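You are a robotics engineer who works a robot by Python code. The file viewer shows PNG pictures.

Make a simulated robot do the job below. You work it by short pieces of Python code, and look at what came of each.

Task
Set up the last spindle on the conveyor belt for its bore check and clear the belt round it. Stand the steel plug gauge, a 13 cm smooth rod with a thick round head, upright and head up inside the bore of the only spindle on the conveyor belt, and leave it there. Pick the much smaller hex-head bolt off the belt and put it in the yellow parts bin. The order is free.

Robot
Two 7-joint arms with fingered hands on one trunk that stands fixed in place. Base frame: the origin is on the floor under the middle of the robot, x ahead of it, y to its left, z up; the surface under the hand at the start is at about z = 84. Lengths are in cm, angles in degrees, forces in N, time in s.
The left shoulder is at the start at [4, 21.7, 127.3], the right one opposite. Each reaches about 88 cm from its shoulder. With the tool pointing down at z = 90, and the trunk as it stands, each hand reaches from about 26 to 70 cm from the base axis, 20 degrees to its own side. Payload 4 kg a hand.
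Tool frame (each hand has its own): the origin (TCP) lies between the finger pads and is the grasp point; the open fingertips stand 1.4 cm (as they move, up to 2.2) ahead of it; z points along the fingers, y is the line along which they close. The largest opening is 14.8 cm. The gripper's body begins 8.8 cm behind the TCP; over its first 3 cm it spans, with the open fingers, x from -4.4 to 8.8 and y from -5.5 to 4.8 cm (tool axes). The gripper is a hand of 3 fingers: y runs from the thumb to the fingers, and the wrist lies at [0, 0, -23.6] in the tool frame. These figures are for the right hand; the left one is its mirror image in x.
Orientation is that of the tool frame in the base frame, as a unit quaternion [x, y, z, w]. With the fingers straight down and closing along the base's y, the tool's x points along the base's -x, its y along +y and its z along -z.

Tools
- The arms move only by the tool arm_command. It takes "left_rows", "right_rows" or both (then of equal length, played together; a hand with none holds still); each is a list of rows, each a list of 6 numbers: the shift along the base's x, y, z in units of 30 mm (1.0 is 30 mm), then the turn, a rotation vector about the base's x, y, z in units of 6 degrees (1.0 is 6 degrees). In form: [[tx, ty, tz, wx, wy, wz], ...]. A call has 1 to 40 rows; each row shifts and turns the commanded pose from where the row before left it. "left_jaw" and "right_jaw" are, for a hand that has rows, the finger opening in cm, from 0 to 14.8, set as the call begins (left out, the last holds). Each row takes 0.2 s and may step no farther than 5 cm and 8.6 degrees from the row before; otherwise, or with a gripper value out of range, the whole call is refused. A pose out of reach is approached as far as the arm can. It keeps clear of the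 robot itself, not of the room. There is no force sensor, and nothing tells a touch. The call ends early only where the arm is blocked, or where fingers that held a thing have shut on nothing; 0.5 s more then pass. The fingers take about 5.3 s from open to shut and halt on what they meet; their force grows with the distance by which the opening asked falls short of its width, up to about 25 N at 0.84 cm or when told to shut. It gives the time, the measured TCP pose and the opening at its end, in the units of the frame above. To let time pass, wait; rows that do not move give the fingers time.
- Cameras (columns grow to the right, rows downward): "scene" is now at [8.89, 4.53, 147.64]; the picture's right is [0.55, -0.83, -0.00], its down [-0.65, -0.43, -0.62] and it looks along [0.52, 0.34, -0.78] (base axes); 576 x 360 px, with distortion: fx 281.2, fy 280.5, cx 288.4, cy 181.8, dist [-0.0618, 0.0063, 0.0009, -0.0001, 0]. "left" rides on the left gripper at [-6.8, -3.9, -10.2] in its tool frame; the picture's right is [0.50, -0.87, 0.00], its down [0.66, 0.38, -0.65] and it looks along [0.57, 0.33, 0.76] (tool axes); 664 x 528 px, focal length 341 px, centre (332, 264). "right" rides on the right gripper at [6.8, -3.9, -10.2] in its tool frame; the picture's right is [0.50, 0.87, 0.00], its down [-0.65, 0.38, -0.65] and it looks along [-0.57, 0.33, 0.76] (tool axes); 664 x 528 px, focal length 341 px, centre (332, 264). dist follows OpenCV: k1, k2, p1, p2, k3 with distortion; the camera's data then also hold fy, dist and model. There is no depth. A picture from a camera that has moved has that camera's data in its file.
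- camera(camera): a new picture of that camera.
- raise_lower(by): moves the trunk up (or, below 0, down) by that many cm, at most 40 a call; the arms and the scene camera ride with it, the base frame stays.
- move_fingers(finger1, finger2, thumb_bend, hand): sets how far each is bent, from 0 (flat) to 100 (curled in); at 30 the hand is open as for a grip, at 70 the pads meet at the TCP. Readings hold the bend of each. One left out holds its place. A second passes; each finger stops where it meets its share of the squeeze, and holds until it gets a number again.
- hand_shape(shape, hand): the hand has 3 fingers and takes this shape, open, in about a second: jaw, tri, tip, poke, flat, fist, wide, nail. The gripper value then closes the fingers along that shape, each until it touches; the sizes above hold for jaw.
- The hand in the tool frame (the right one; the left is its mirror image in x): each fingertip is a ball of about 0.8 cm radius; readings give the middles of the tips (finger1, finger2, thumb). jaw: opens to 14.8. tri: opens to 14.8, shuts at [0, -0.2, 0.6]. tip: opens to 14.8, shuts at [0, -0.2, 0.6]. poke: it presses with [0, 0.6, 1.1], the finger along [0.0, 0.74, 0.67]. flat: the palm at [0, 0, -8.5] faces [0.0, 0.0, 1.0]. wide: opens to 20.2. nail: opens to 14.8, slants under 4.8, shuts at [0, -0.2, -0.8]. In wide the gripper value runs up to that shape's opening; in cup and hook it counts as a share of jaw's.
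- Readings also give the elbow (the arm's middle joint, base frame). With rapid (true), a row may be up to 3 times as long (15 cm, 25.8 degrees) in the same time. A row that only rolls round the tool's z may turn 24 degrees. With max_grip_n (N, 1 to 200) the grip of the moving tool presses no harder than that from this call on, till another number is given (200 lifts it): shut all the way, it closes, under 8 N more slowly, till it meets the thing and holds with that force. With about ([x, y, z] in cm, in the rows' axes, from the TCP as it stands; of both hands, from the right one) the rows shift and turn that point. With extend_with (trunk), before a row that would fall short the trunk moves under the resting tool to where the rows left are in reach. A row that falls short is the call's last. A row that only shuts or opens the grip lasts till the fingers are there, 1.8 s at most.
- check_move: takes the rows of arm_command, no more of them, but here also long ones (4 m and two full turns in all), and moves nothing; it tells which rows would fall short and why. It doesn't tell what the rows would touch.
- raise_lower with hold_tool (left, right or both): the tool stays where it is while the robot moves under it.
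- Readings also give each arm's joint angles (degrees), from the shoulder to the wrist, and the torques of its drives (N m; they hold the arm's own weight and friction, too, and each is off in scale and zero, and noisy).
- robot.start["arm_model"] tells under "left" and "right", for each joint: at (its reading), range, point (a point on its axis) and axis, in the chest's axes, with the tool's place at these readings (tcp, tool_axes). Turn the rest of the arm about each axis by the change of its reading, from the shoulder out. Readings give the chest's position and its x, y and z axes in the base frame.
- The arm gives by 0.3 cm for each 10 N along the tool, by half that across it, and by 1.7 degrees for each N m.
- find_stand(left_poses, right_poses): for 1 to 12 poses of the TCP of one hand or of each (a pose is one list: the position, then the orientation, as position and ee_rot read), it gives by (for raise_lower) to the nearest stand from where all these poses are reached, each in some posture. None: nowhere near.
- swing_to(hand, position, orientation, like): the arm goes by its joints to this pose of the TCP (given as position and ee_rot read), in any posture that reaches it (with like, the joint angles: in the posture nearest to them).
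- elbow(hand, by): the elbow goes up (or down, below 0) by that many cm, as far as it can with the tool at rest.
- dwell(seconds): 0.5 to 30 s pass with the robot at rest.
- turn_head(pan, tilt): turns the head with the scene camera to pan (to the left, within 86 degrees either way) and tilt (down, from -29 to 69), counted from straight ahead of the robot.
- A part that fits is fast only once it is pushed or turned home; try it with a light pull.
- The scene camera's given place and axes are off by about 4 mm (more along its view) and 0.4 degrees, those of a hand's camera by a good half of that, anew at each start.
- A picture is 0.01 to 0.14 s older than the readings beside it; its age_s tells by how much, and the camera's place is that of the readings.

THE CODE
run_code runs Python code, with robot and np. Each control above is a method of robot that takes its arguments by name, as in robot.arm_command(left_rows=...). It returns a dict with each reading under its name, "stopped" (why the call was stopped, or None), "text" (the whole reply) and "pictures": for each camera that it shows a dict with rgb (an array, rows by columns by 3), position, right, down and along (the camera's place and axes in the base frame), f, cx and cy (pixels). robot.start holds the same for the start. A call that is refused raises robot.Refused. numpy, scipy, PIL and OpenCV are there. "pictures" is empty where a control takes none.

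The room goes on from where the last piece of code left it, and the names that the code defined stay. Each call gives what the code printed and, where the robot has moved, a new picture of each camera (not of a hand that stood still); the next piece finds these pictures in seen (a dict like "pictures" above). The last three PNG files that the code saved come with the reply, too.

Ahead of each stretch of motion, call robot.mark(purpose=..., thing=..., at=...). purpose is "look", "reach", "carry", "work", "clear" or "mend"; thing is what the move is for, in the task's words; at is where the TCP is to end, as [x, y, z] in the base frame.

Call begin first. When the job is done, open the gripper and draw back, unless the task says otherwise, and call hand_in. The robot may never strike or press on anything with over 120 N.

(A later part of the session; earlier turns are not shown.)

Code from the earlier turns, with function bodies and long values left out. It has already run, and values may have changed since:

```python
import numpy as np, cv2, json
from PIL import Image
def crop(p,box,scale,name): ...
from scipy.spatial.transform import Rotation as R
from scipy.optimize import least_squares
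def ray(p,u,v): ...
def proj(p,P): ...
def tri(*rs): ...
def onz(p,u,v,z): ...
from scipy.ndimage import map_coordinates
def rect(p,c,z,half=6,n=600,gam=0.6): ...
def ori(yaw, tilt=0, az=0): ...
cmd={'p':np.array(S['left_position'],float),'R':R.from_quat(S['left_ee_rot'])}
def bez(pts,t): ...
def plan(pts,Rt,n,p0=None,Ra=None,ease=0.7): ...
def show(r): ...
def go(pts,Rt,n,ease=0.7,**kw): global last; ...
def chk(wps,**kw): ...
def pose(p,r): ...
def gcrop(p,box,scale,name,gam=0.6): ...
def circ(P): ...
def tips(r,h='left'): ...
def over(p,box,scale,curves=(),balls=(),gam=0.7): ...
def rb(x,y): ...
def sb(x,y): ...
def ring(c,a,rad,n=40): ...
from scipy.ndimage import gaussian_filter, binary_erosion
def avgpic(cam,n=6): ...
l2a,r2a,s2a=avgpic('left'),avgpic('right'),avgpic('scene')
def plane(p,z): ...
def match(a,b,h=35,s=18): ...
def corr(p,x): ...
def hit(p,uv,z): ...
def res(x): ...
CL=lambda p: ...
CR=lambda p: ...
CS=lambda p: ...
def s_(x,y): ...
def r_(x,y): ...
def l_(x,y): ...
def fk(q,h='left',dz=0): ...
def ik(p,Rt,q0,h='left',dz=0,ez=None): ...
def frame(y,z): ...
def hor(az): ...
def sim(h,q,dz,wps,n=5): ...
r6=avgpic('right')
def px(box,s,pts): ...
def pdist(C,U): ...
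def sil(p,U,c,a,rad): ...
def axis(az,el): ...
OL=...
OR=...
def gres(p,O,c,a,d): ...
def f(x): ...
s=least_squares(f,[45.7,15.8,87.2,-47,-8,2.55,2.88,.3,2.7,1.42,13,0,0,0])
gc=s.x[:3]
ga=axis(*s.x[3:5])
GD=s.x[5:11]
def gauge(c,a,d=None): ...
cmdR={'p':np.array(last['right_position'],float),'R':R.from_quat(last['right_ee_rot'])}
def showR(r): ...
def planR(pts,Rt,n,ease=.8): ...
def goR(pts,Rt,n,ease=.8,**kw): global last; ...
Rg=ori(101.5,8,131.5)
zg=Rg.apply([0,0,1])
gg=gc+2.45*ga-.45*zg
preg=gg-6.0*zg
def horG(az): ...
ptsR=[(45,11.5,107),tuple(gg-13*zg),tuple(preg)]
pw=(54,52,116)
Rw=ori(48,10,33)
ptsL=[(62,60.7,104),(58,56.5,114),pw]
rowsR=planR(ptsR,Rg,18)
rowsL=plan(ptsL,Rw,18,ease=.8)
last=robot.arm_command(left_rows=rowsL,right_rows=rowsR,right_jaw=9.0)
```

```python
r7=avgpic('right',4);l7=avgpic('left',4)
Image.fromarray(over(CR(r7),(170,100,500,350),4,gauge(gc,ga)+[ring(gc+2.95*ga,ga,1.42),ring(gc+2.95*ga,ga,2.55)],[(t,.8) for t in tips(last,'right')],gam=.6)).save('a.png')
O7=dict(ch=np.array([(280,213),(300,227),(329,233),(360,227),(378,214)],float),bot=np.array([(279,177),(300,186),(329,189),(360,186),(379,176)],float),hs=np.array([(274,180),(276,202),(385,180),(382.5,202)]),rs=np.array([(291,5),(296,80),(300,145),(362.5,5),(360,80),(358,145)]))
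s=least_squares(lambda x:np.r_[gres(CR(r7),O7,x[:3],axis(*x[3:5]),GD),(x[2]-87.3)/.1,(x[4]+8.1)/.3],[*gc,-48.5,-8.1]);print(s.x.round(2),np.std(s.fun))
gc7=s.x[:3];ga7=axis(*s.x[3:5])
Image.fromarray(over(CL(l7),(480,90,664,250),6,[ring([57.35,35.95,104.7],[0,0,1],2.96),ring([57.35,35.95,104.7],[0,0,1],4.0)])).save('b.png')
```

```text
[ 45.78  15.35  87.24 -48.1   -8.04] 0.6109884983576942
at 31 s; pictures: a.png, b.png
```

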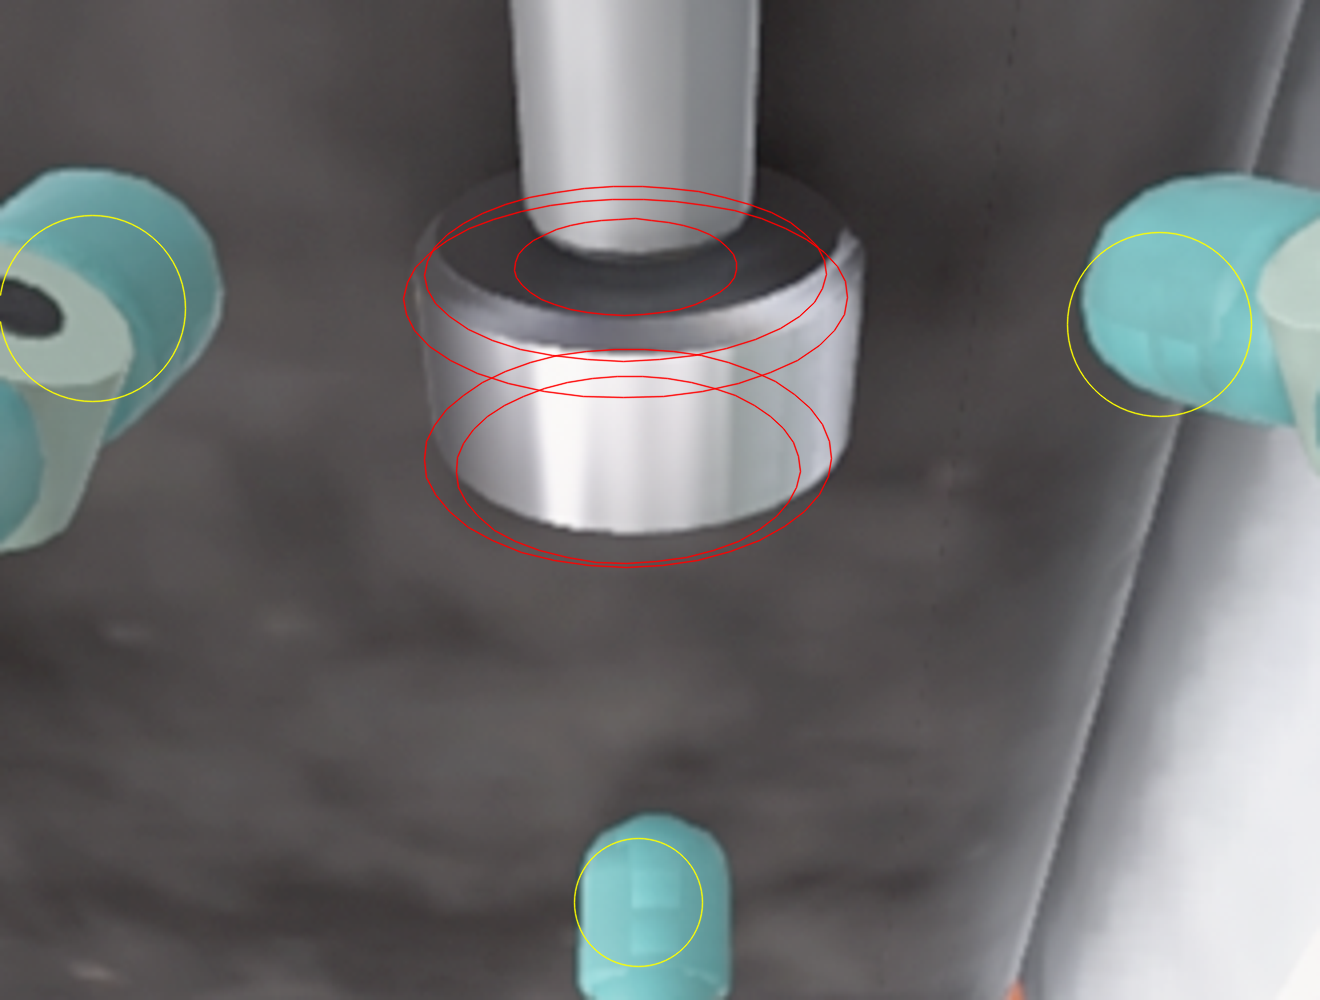

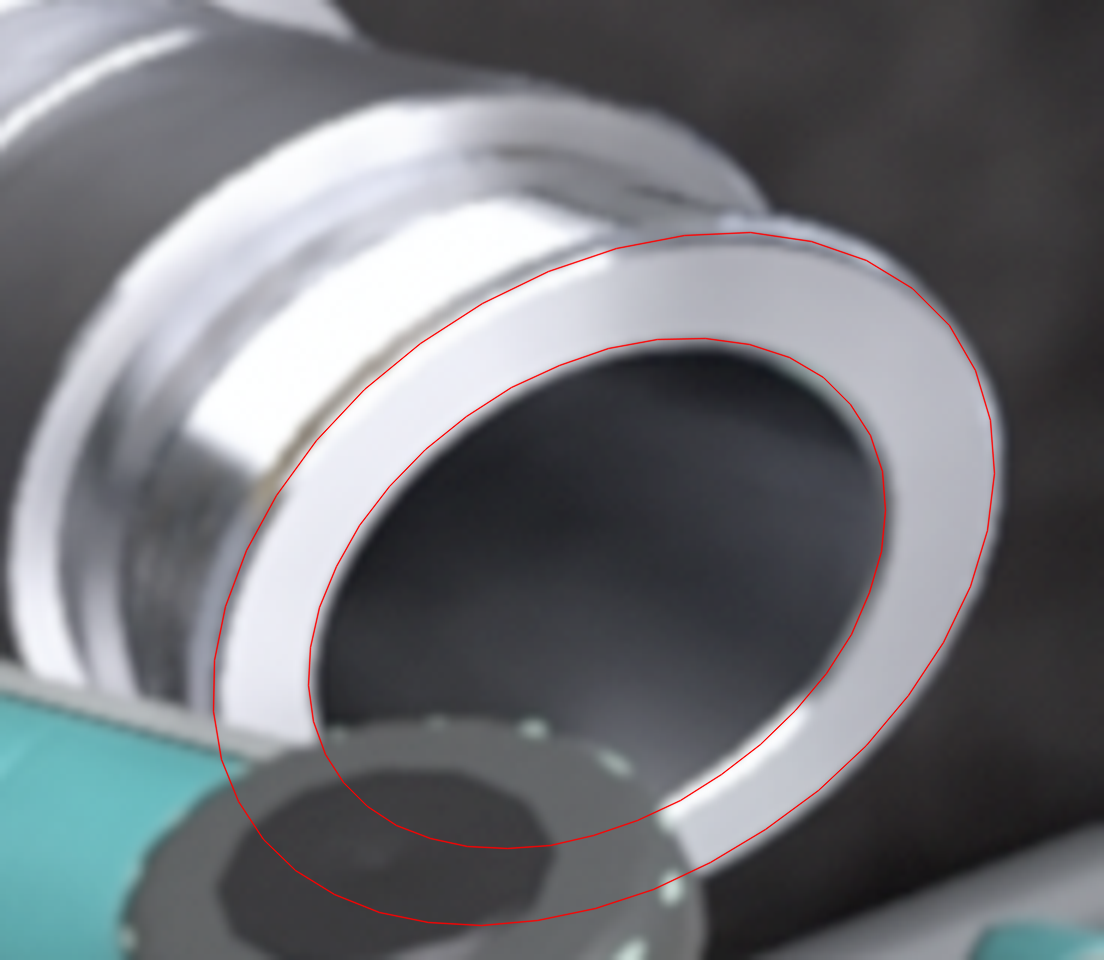

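```python
want=gg+.25*ga
tg=want+np.array([.12,.03,.15])
robot.mark(purpose="mend",thing="steel plug gauge",at=[float(v) for v in want])
r=goR([tuple(tg)],None,8,right_jaw=8.2);print(want)
r8=robot.camera(camera='right')['pictures']['right'];Image.fromarray(r8['rgb']).save('a.png')
if r['stopped'] is None and np.linalg.norm(np.array(r['right_position'])-want)<0.45:
    last=robot.arm_command(right_rows=[[0]*6],right_jaw=0,max_grip_n=200);showR(last)
```

```text
stopped None
t 33.6
right_position [47.25, 13.75, 87.69]
right_ee_rot [0.771, -0.632, -0.071, -0.011]
right_width 8.12
right_bend [48.0, 48.0, 48.0]
right_fingertips [[4.15, 2.4, 0.52], [-4.25, 2.42, 0.62], [-0.03, -4.95, 0.6]]
right_joint angles [92.9, -4.9, -94.5, 72.9, -109.0, 97.6, 35.8]
right_joint torques [17.67, -0.06, 6.28, -0.27, 0.12, -0.03, 0.01]
right_elbow [40.09, -15.43, 112.77]
chest position [0.55, 0.17, 111.14]
[47.40265736 13.80175667 87.3641339 ]
stopped None
t 36.5
right_position [47.27, 13.76, 87.65]
right_ee_rot [0.772, -0.632, -0.07, -0.011]
right_width 3.56
right_bend [64.0, 59.0, 60.0]
right_fingertips [[1.78, 0.87, 0.62], [-2.67, 1.5, 0.58], [-0.03, -2.4, 0.41]]
right_joint angles [92.9, -4.9, -94.6, 72.9, -109.1, 97.5, 35.8]
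right_joint torques [18.14, 0.11, 6.92, -0.48, 0.12, 0.07, 0.06]
right_elbow [40.09, -15.43, 112.77]
chest position [0.56, 0.18, 111.13]
at 37 s; pictures: scene, right, a.png
```

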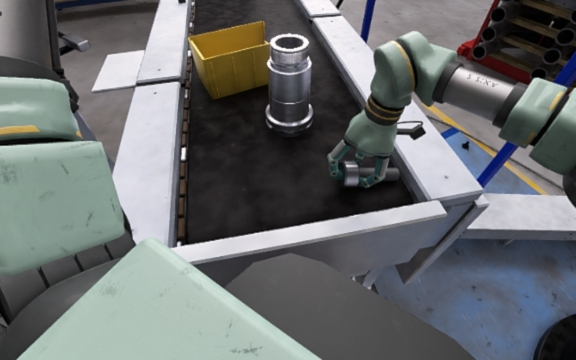

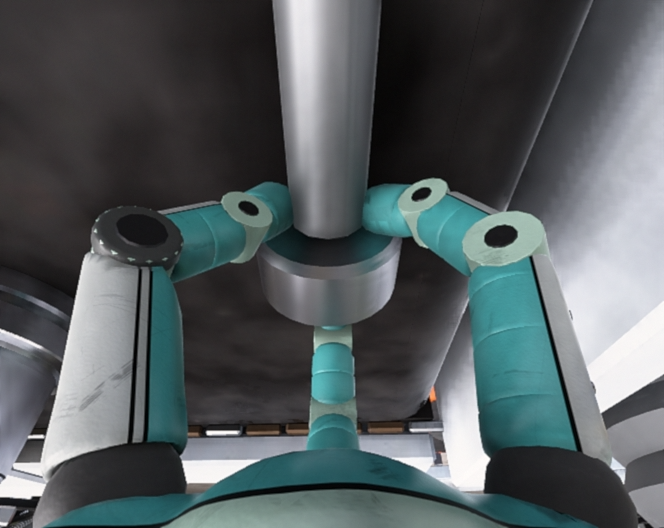

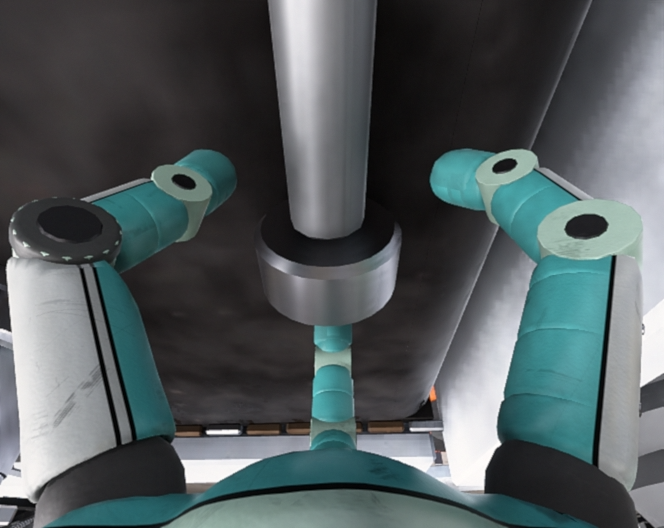

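```python
r9=seen['right']
robot.mark(purpose="carry",thing="steel plug gauge",at=[57.2,35.4,110])
r=goR([tuple(cmdR['p']+[0,0,7])],None,8,ease=.9)
```

```text
stopped None
t 38.6
right_position [47.29, 13.61, 94.54]
right_ee_rot [0.771, -0.633, -0.072, -0.01]
right_width 3.51
right_bend [63.0, 59.0, 60.0]
right_fingertips [[1.86, 0.94, 0.59], [-2.39, 1.54, 0.45], [-0.03, -2.4, 0.41]]
right_joint angles [100.3, -5.1, -92.3, 71.6, -104.9, 103.3, 32.7]
right_joint torques [21.03, 0.28, 8.62, -1.42, 0.26, 0.01, -0.03]
right_elbow [39.12, -15.51, 117.59]
chest position [0.61, 0.27, 111.23]
at 39 s; pictures: scene, right
```

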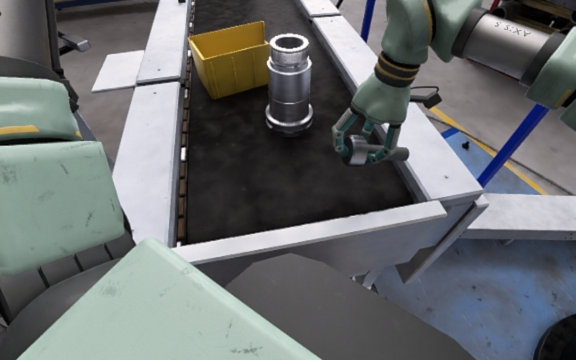

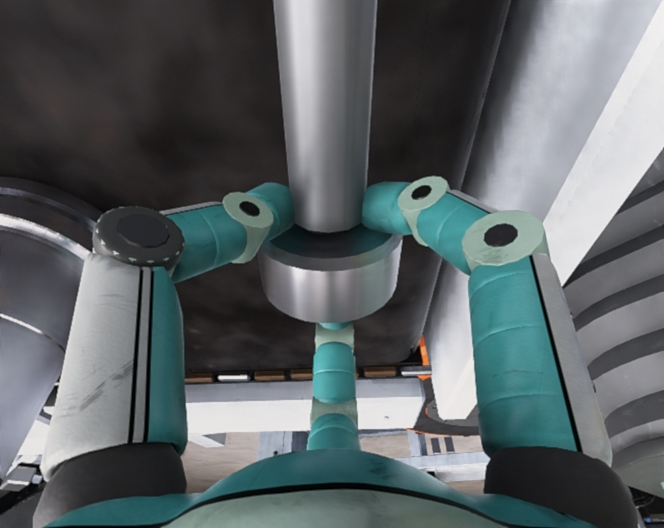

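```python
r10=avgpic('right',4)
def edge(p,u,v,du,dv,w=5):
    t=np.arange(-w,w+.01,.1);g=gaussian_filter(p['rgb'].astype(float).mean(2),.6)
    I=map_coordinates(g,[v+dv*t,u+du*t],order=3);k=np.abs(np.gradient(I)).argmax();return (u+du*t[k],v+dv*t[k])
def fitg(p,O,c0,a0):
    a0=np.array(a0,float);u=np.cross(a0,[.3,.5,.8]);u/=np.linalg.norm(u);v=np.cross(a0,u)
    A=lambda x:(a0+x[3]*u+x[4]*v)/np.linalg.norm(a0+x[3]*u+x[4]*v)
    s=least_squares(lambda x:gres(p,O,x[:3],A(x),GD),[*c0,0,0],loss='soft_l1');print('rms',np.std(s.fun).round(2));return s.x[:3],A(s.x)
O9=dict(ch=np.array([edge(r9,u,v,0,1) for u,v in[(285,315),(305,323),(329,325),(353,323),(372,315)]]),bot=np.array([edge(r9,u,v,0,1,3) for u,v in[(290,274),(329,280),(368,274)]]),hs=np.array([edge(r9,u,v,1,0,3) for u,v in[(260,270),(398,265),(395,285)]]),rs=np.array([edge(r9,u,v,1,0) for u,v in[(273,5),(281,90),(288,170),(381,5),(374,90),(368,170)]]))
c9,a9=fitg(r9,O9,gc,ga);print(c9,a9,np.degrees(np.arcsin(a9[2])))
O10=dict(ch=np.array([edge(r10,u,v,0,1) for u,v in[(285,313),(305,320),(329,322),(353,320),(372,313)]]),bot=np.array([edge(r10,u,v,0,1,3) for u,v in[(290,266),(329,271),(368,265)]]),hs=np.array([edge(r10,u,v,1,0,3) for u,v in[(261,270),(400,260),(397,282)]]),rs=np.array([edge(r10,u,v,1,0) for u,v in[(274,5),(282,90),(289,170),(377,5),(372,90),(367,170)]]))
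c10,a10=fitg(r10,O10,gc+[0,0,7],ga);print(c10,a10,np.degrees(np.arcsin(a10[2])))
Rr=R.from_quat(last['right_ee_rot']);ct=Rr.inv().apply(c10-last['right_position']);at=Rr.inv().apply(a10);print(ct,at)
Image.fromarray(np.hstack([over(r9,(230,0,430,350),3,gauge(c9,a9)[:3]+[ring(c9+2.95*a9,a9,1.42)]),over(r10,(230,0,430,350),3,gauge(c10,a10)[:3]+[ring(c10+2.95*a10,a10,1.42)])])).save('a.png')
Image.fromarray(over(CS(seen['scene']),(310,100,440,190),8,gauge(c10,a10))).save('b.png')
```

```text
rms 0.37
[45.8615314  15.59212708 87.1441018 ] [ 0.64948628 -0.7429141  -0.16200685] -9.323400222428987
rms 0.37
[45.74409331 15.59575638 94.22563509] [ 0.64643614 -0.72696129 -0.23161951] -13.392438027787973
[-2.18728519  1.09206453  0.67458117] [ 0.85878382 -0.50469413  0.08817138]
at 39 s; pictures: a.png, b.png
```

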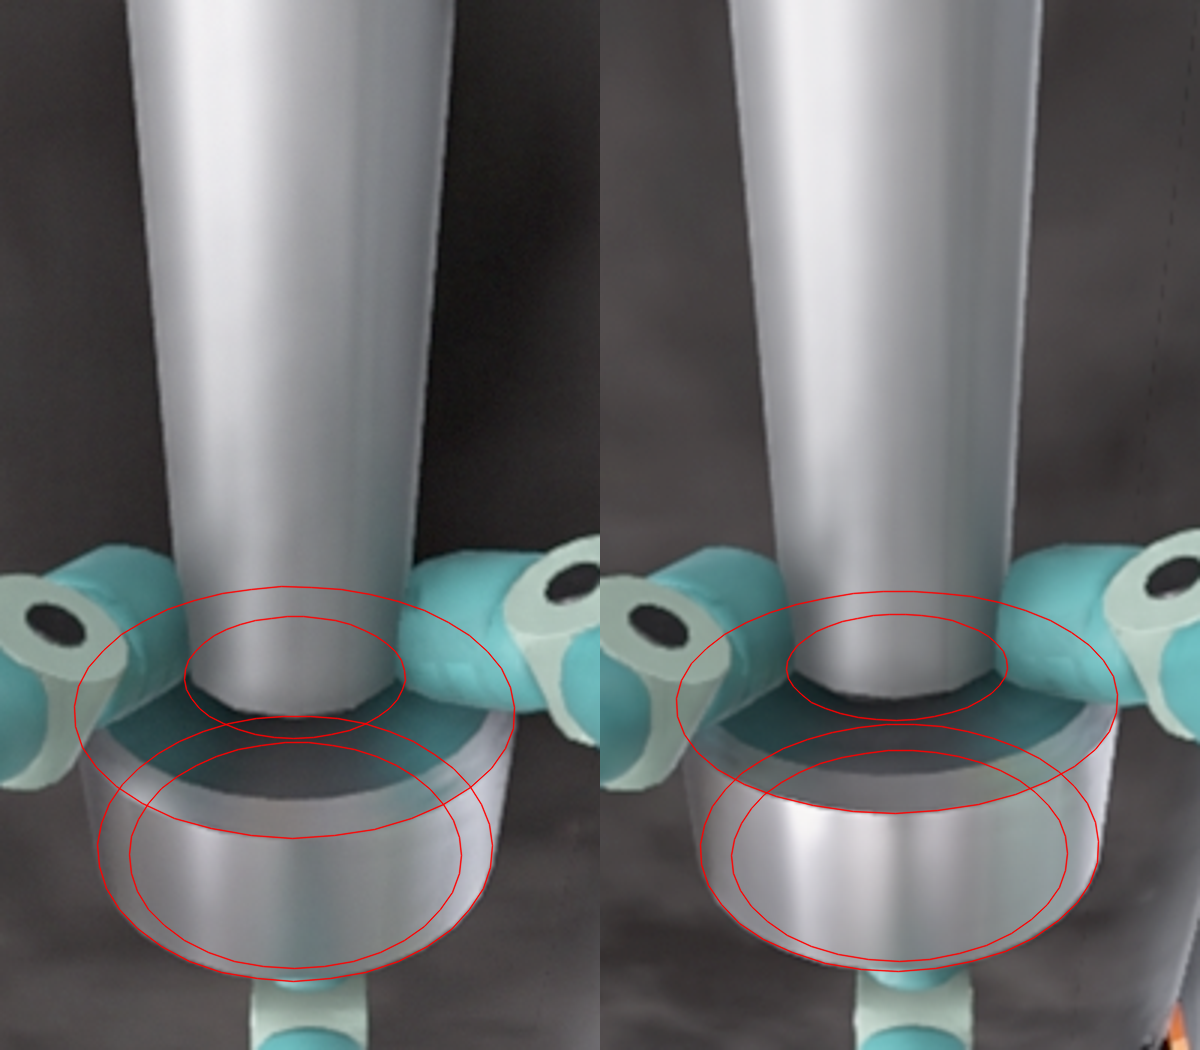

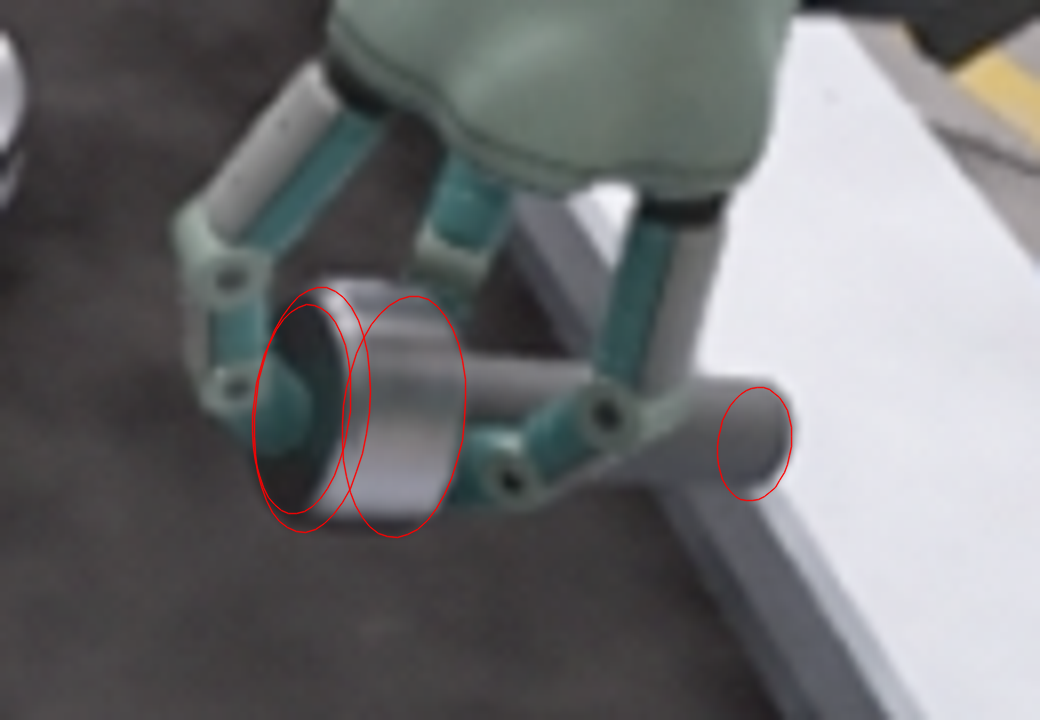

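```python
AZ=75;dz_=axis(AZ,0);lat=np.cross([0,0,1],dz_)
Rv=R.from_rotvec(lat*np.radians(3))*horG(AZ);print(Rv.apply(at),Rv.apply([0,0,1]))
po=(57.2,35.2,118.5)
pts=[(47.5,15,107),(49,22,120.5),po]
t=robot.check_move(right_rows=planR(pts,Rv,24,.85)+plan([(57.2,35.2,108.5)],Rv,6,po,Rv))['text'];print(t)
robot.mark(purpose="carry",thing="steel plug gauge",at=[57.2,35.2,108.8])
if 'every row' in t:r=goR(pts,Rv,24,.85)
```

```text
[ 0.01672091  0.03270674 -0.99932511] [ 0.25846434  0.96460206 -0.05233596]
every row is in reach
right fingertips at the last pose, as now bent (base frame): [[55.4, 36.0, 107.3], [57.0, 35.7, 111.4], [59.1, 34.9, 107.3]]
stopped None
t 44.9
right_position [57.01, 35.22, 118.69]
right_ee_rot [-0.277, 0.671, 0.545, 0.419]
right_width 3.65
right_bend [63.0, 59.0, 60.0]
right_fingertips [[1.76, 0.99, 0.6], [-2.39, 1.54, 0.45], [0.09, -2.32, 0.47]]
right_joint angles [79.3, -16.3, -48.8, 64.0, -119.7, 42.4, 96.7]
right_joint torques [20.95, -4.02, 7.71, 4.84, 0.44, -2.57, -0.11]
right_elbow [38.07, -9.36, 106.73]
chest position [0.56, 0.36, 111.11]
at 45 s; pictures: scene, right
```

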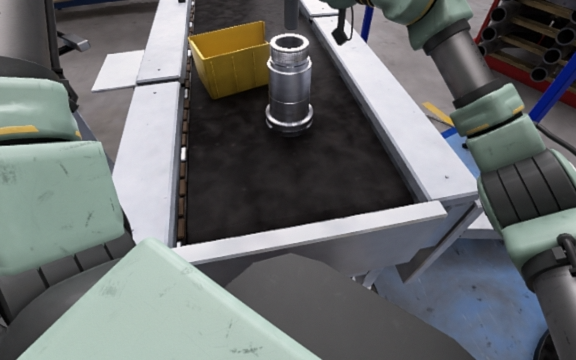

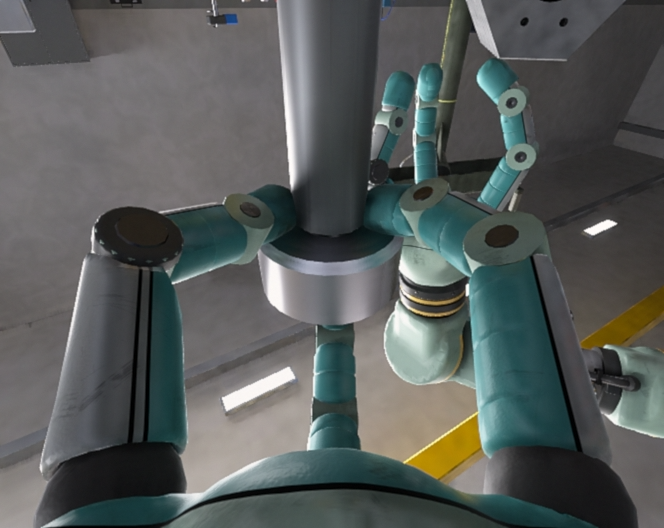

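```python
r11=avgpic('right',4);l11=avgpic('left',4);s11=avgpic('scene',4)
O11=dict(ch=np.array([edge(r11,u,v,0,1) for u,v in[(285,315),(305,322),(329,324),(353,322),(372,315)]]),bot=np.array([edge(r11,u,v,0,1,3) for u,v in[(285,268),(350,274),(368,269)]]),hs=np.array([edge(r11,u,v,1,0,3) for u,v in[(261,270),(401,260),(398,282)]]),rs=np.array([edge(r11,u,v,1,0,4) for u,v in[(277,20),(283,90),(290,170),(380,30),(375,90),(369,160)]]))
Rr=R.from_quat(last['right_ee_rot'])
c11,a11=fitg(r11,O11,Rr.apply(ct)+last['right_position'],Rr.apply(at));print(c11,a11,c11+13*a11)
sp=np.array([57.35,35.95,104.7]);SP=[ring(sp,[0,0,1],2.95)]
Image.fromarray(over(CL(l11),(400,60,664,400),3,gauge(c11,a11)[3:]+SP)).save('a.png')
Image.fromarray(over(CS(s11),(240,0,370,90),8,gauge(c11,a11)+SP)).save('b.png')
```

```text
rms 1.0
[ 57.43880276  35.75145901 121.22391323] [ 0.00780028  0.01211307 -0.99989621] [ 57.54020635  35.90892898 108.22526251]
at 45 s; pictures: a.png, b.png
```

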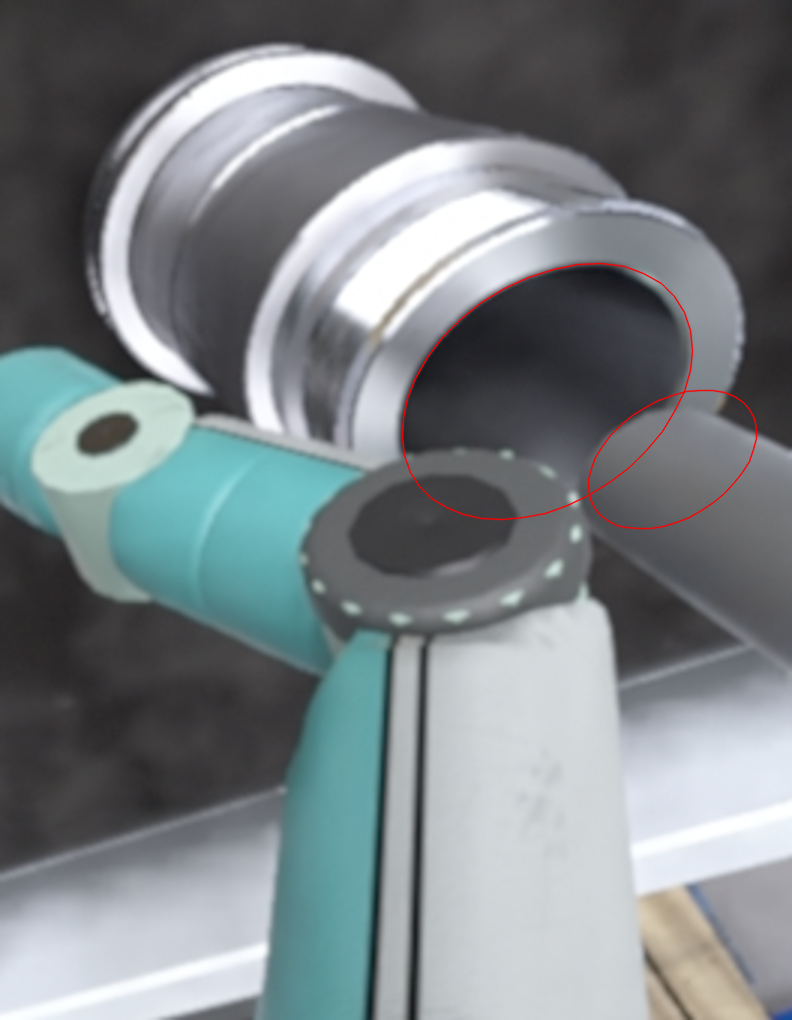

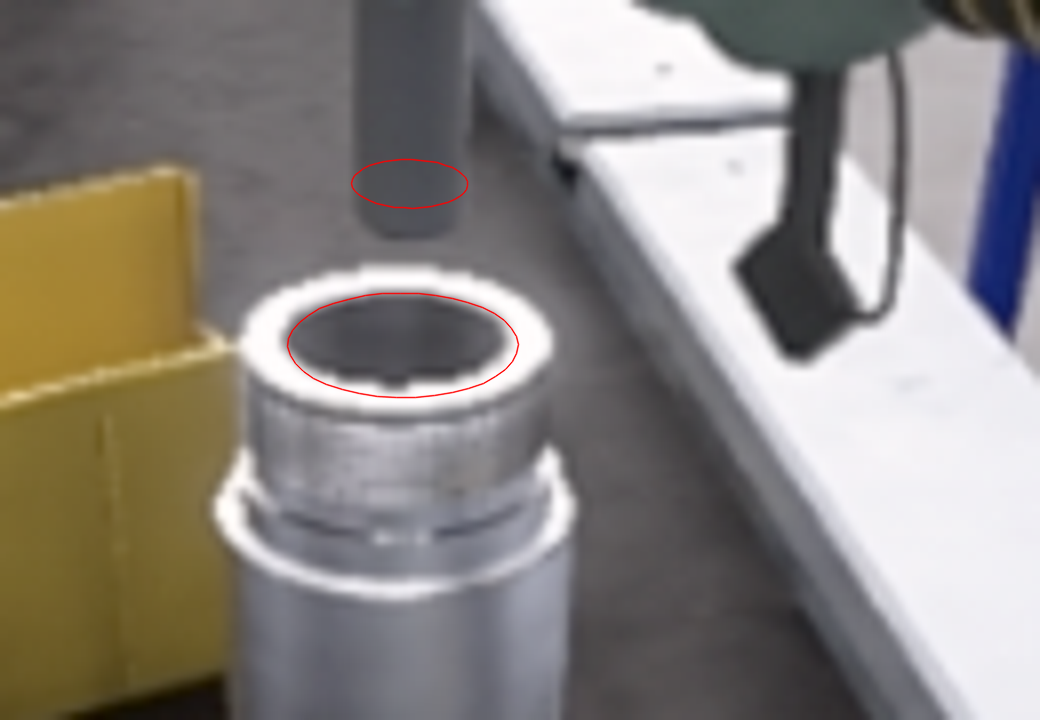

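```python
gcrop(l11,(570,170,664,300),8,'a.png',.6)
gcrop(s11,(270,0,310,40),20,'b.png',.6)
print(tri(ray(CS(s11),240+406/8-.5,221/8-.5),ray(CL(l11),400+660/3-.5,60+470/3-.5)))
print(tri(ray(CS(s11),240+397/8-.5,341/8-.5),ray(CL(l11),400+545/3-.5,60+392/3-.5)))
UL=np.array([edge(l11,u,v,-.5,.87,4) for u,v in[(610,246),(630,260),(650,275),(642,198),(658,205)]])
US=np.array([edge(s11,u,v,1,0,2) for u,v in[(284,3),(284,12),(284,22),(298,8),(297.5,24)]])
print(UL.round(1),US.round(1))
def f(x):
    a=np.array([x[2],x[3],-1]);a/=np.linalg.norm(a);c=np.array([x[0],x[1],121.2])
    return np.r_[sil(CL(l11),UL,c,a,1.42),sil(CS(s11),US+[.7,0],c,a,1.42),(x[:2]-c11[:2])/.15]
s=least_squares(f,[*c11[:2],0,0],loss='soft_l1');print(s.x,s.x[:2]+13*s.x[2:],s.fun.round(1))
```

```text
(array([ 57.16,  35.57, 108.01]), [0.17, 0.17])
(array([ 57.46,  36.11, 104.71]), [0.08, 0.08])
[[609.8 246.4]
 [629.5 260.9]
 [651.  273.2]
 [641.2 199.5]
 [657.  206.7]] [[283.7   3. ]
 [283.6  12. ]
 [283.8  22. ]
 [297.1   8. ]
 [296.6  24. ]]
[ 5.74740028e+01  3.57356046e+01 -3.02322360e-02 -1.79370216e-02] [57.0809837 35.5024233] [-0.   0.8 -0.8  0.1 -0.1 -0.7 -0.5 -0.7 -1.  -1.1  0.2 -0.1]
at 45 s; pictures: a.png, b.png
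```

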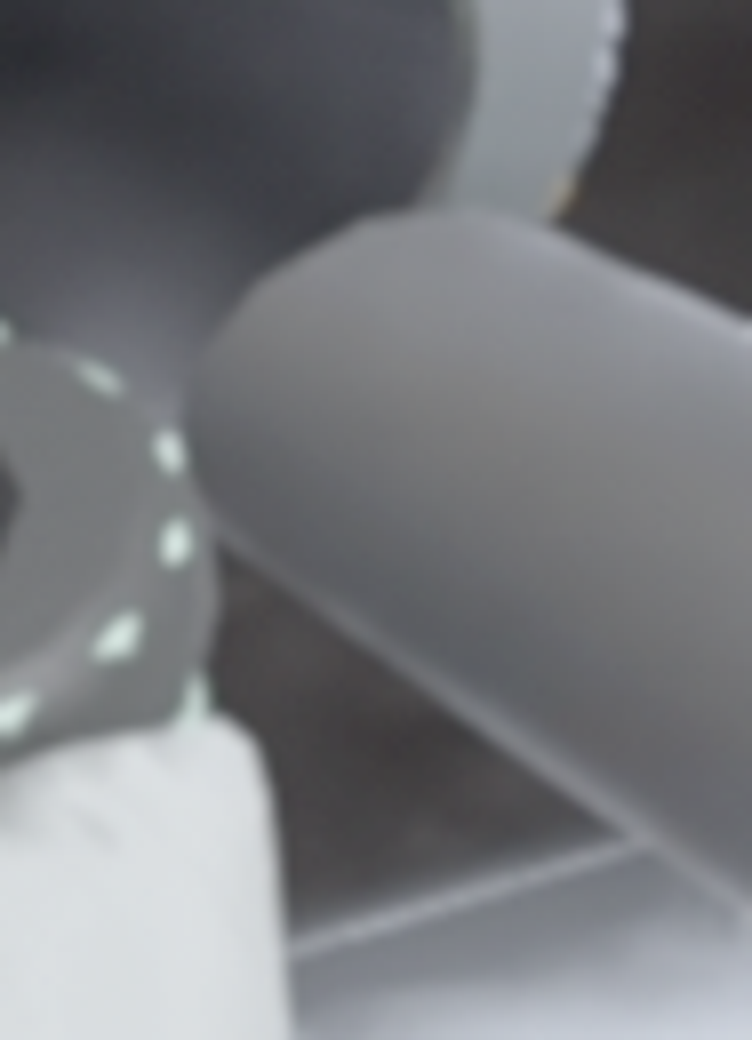

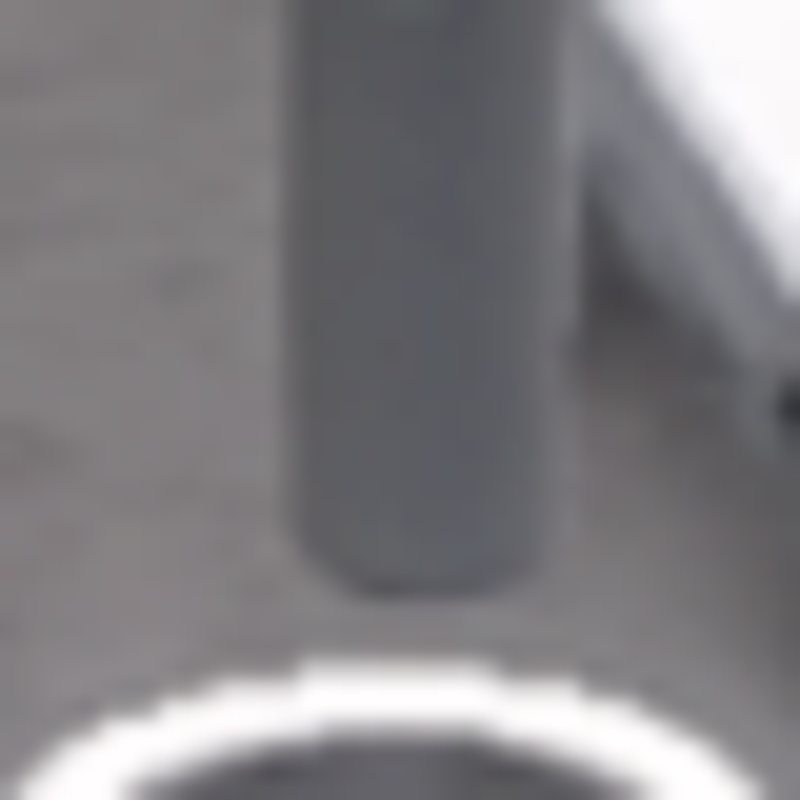

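```python
Rv2=R.from_rotvec([.012,-.02,0])*Rv
r=goR([(57.25,35.5,116),(57.2,35.45,109.2)],Rv2,12,.85)
if r['stopped'] is None:
    Rh=ori(45);ph=(57.5,36.2,116.0);pts=[(56.5,42,117),ph]
    t=robot.check_move(left_rows=plan(pts,Rh,13,ease=.85)+plan([(57.5,36.2,111.3)],Rh,5,ph,Rh))['text'];print(t)
    l12=avgpic('left',2);Image.fromarray(l12['rgb']).save('a.png')
    if 'every row' in t:
        robot.mark(purpose="reach",thing="steel plug gauge",at=[57.4,36.0,111.4])
        r=go(pts,Rh,13,.85,left_jaw=9.8,max_grip_n=200)
```

```text
stopped None
t 48.0
right_position [56.89, 35.22, 109.18]
right_ee_rot [-0.279, 0.663, 0.548, 0.427]
right_width 3.6
right_bend [64.0, 59.0, 60.0]
right_fingertips [[1.76, 0.99, 0.6], [-2.56, 1.53, 0.48], [0.09, -2.32, 0.47]]
right_joint angles [67.5, -15.3, -51.4, 66.4, -118.4, 35.8, 89.4]
right_joint torques [20.38, -6.15, 7.87, 6.25, 0.58, -2.32, -0.07]
right_elbow [36.62, -9.53, 99.5]
chest position [0.56, 0.36, 111.11]
left hand would fall short: row 13 (row 13: joint 2 at its end (1 is at the shoulder); short by 0.5 cm and 0.0 degrees; another posture of the arm reaches the last pose; with extend_with the robot looks for a place from which the rows are in reach)
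left fingertips at the last pose, as now bent (base frame): [[58.1, 39.0, 110.8], [54.2, 35.1, 110.8], [59.5, 33.7, 110.8]]
at 48 s; pictures: scene, right, a.png
```

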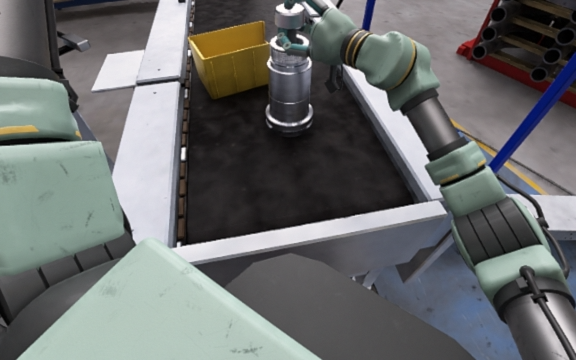

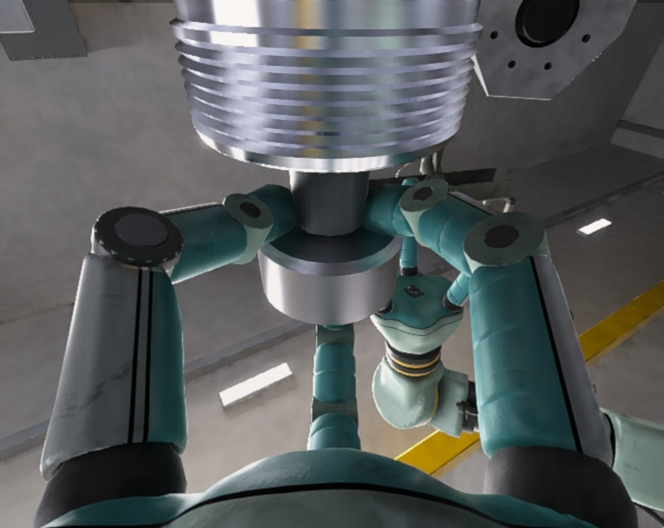

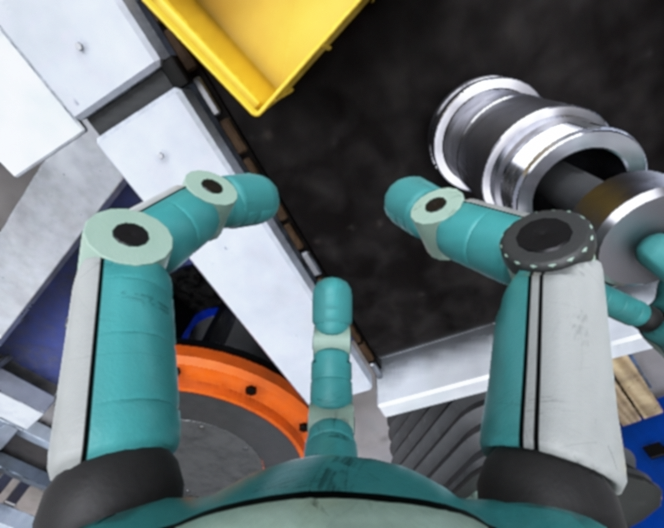

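```python
r12=seen['right'];s12=seen['scene'];lastR=last
qL=np.array(last['left_joint angles'])
for dz in (-16,-8):
    for p,Rt in [((57.4,36.1,115),ori(45,4,30)),((57.4,36.1,115),ori(45)),((57.4,36.1,111.3),ori(45)),((57.4,36.1,106.3),ori(45))]:
        for e in (23,17):
            q,err,el=ik(np.array(p),Rt,qL,'left',dz,127+dz+e);print(dz,p,e,q.round(),round(err,2),el.round())
pts=[(56.5,42,117),(57.4,36.1,115)]
print(robot.check_move(left_rows=plan(pts,ori(45,3,30),13,ease=.85)+plan([(57.5,36.2,111.3)],ori(45),5,pts[-1],ori(45,3,30))+plan([(57.5,36.2,106.3)],ori(45),5,(57.5,36.2,111.3),ori(45)))['text'])
gcrop(r12,(150,0,520,340),3,'a.png',.7)
```

```text
-16 (57.4, 36.1, 115) 23 [-48. 147.  52.  56. -99. 121. -72.] 0.26 [ 29.  40. 132.]
-16 (57.4, 36.1, 115) 17 [ -53.  145.   65.   54. -114.  129.  -76.] 0.04 [ 30.  40. 130.]
-16 (57.4, 36.1, 115) 23 [ -52.  147.   60.   50. -109.  131.  -80.] 0.58 [ 30.  39. 130.]
-16 (57.4, 36.1, 115) 17 [ -55.  147.   68.   48. -119.  137.  -84.] 0.21 [ 31.  39. 129.]
-16 (57.4, 36.1, 111.3) 23 [-50. 147.  48.  56. -92. 116. -72.] 0.3 [ 30.  40. 131.]
-16 (57.4, 36.1, 111.3) 17 [ -53.  146.   56.   55. -102.  122.  -73.] 0.03 [ 30.  40. 129.]
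-16 (57.4, 36.1, 106.3) 23 [-49. 147.  38.  64. -80. 102. -64.] 0.21 [ 29.  40. 130.]
-16 (57.4, 36.1, 106.3) 17 [-53. 144.  48.  63. -90. 108. -64.] 0.02 [ 30.  41. 129.]
-8 (57.4, 36.1, 115) 23 [-46. 147.  35.  68. -79.  96. -59.] 0.11 [ 28.  40. 140.]
-8 (57.4, 36.1, 115) 17 [-52. 142.  52.  68. -96. 107. -59.] 0.02 [ 29.  42. 137.]
-8 (57.4, 36.1, 115) 23 [-49. 147.  39.  63. -81. 104. -65.] 0.21 [ 29.  40. 139.]
-8 (57.4, 36.1, 115) 17 [-53. 144.  49.  62. -92. 110. -65.] 0.02 [ 30.  41. 137.]
-8 (57.4, 36.1, 111.3) 23 [-50. 147.  34.  67. -75.  95. -61.] 0.21 [ 30.  40. 138.]
-8 (57.4, 36.1, 111.3) 17 [-53. 144.  43.  66. -84. 100. -60.] 0.02 [ 30.  41. 136.]
-8 (57.4, 36.1, 106.3) 23 [-52. 147.  30.  71. -70.  84. -56.] 0.25 [ 30.  40. 137.]
-8 (57.4, 36.1, 106.3) 17 [-54. 146.  34.  70. -74.  87. -56.] 0.02 [ 31.  41. 136.]
every row is in reach
left fingertips at the last pose, as now bent (base frame): [[58.1, 39.0, 105.8], [54.2, 35.1, 105.8], [59.5, 33.7, 105.8]]
at 48 s; pictures: scene, a.png
```

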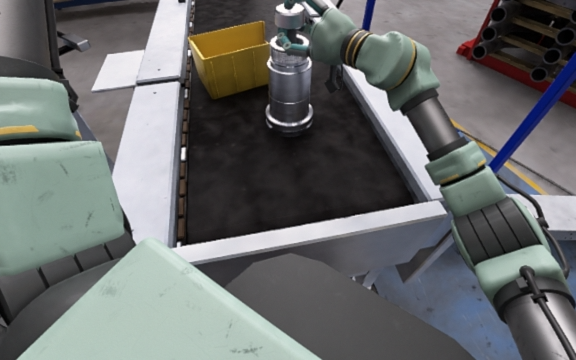

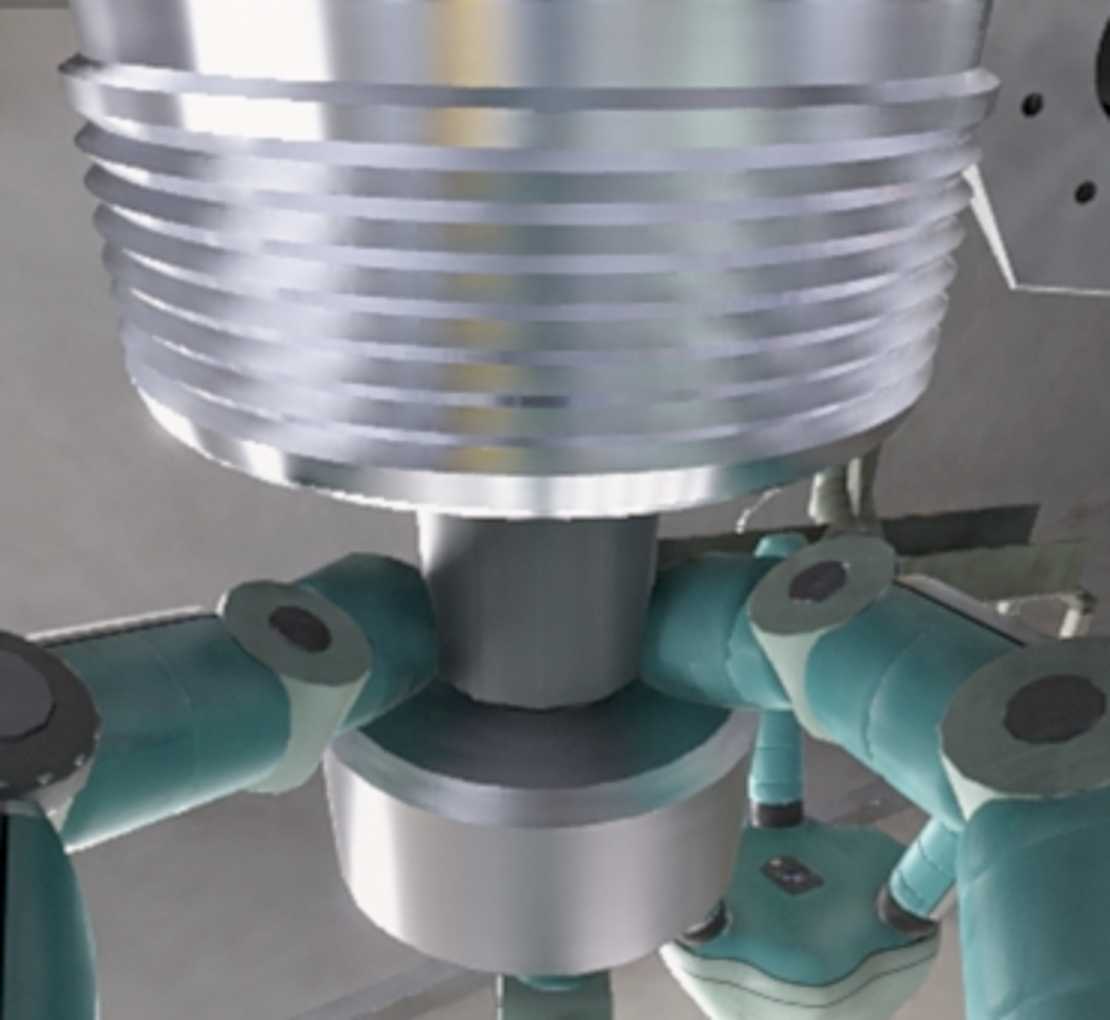

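```python
pts=[(57.3,42,117),(57.4,36.1,115)];Rh=ori(45,3,30)
t=robot.check_move(left_rows=plan(pts,Rh,14,ease=.9))['text'];print(t)
robot.mark(purpose="reach",thing="steel plug gauge",at=[57.4,36.0,111.3])
if 'every row' in t:r=go(pts,Rh,14,.9,left_jaw=9.8,max_grip_n=200);showR(r)
```

```text
every row is in reach
left fingertips at the last pose, as now bent (base frame): [[58.0, 39.0, 114.6], [54.1, 35.0, 114.3], [59.4, 33.7, 114.6]]
stopped None
t 51.5
left_position [57.15, 35.85, 115.23]
left_ee_rot [-0.383, 0.923, 0.004, 0.027]
left_width 9.65
left_bend [44.0, 44.0, 45.0]
left_fingertips [[-4.96, 2.76, 0.62], [4.9, 2.75, 0.59], [0.0, -5.73, 0.61]]
left_joint angles [-48.8, 146.4, 58.1, 55.5, -106.4, 126.8, -74.4]
left_joint torques [17.9, 4.29, 4.26, -2.45, 0.04, -0.07, 0.02]
left_elbow [29.12, 39.84, 131.09]
chest position [0.57, 0.25, 111.25]
stopped None
t 51.5
right_position [56.89, 35.23, 109.18]
right_ee_rot [-0.279, 0.663, 0.548, 0.427]
right_width 3.56
right_bend [64.0, 59.0, 60.0]
right_fingertips [[1.76, 0.99, 0.6], [-2.34, 1.51, 0.55], [0.09, -2.32, 0.47]]
right_joint angles [67.4, -15.4, -51.4, 66.4, -118.5, 35.7, 89.4]
right_joint torques [21.0, -6.2, 7.46, 6.45, 0.58, -2.32, 0.0]
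right_elbow [36.62, -9.53, 99.5]
chest position [0.57, 0.25, 111.25]
at 52 s; pictures: scene, left
```

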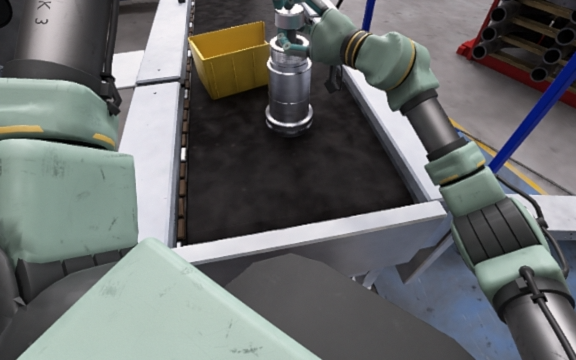

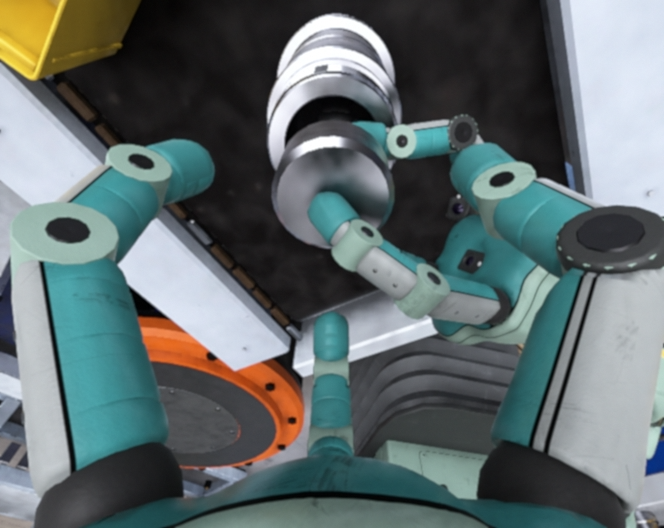

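```python
l13=avgpic('left',4);r13=avgpic('right',4)
Rr=R.from_quat(last['right_ee_rot'])
O=dict(ch=np.array([edge(r13,u,v,0,1) for u,v in[(285,315),(305,322),(329,324),(353,322),(372,315)]]),bot=np.array([edge(r13,u,v,0,1,3) for u,v in[(285,268),(310,274),(350,274),(368,269)]]),hs=np.array([edge(r13,u,v,1,0,3) for u,v in[(260,270),(401,260),(398,282)]]),rs=np.array([edge(r13,u,v,1,0,4) for u,v in[(290,178),(369,176)]]))
c13,a13=fitg(r13,O,Rr.apply(ct)+last['right_position'],Rr.apply(at));print(c13,a13)
Image.fromarray(over(CL(l13),(230,0,440,260),5,gauge(c13,[0,0,-1])[:3]+SP+[ring(sp,[0,0,1],4.0)])).save('a.png')
Image.fromarray(over(r13,(130,100,560,450),3,[],[(t,.8) for t in tips(last)])).save('b.png')
```

```text
rms 0.43
[ 57.40149347  36.04096574 111.63824662] [ 4.44630311e-03  7.33432741e-04 -9.99989846e-01]
at 52 s; pictures: a.png, b.png
```

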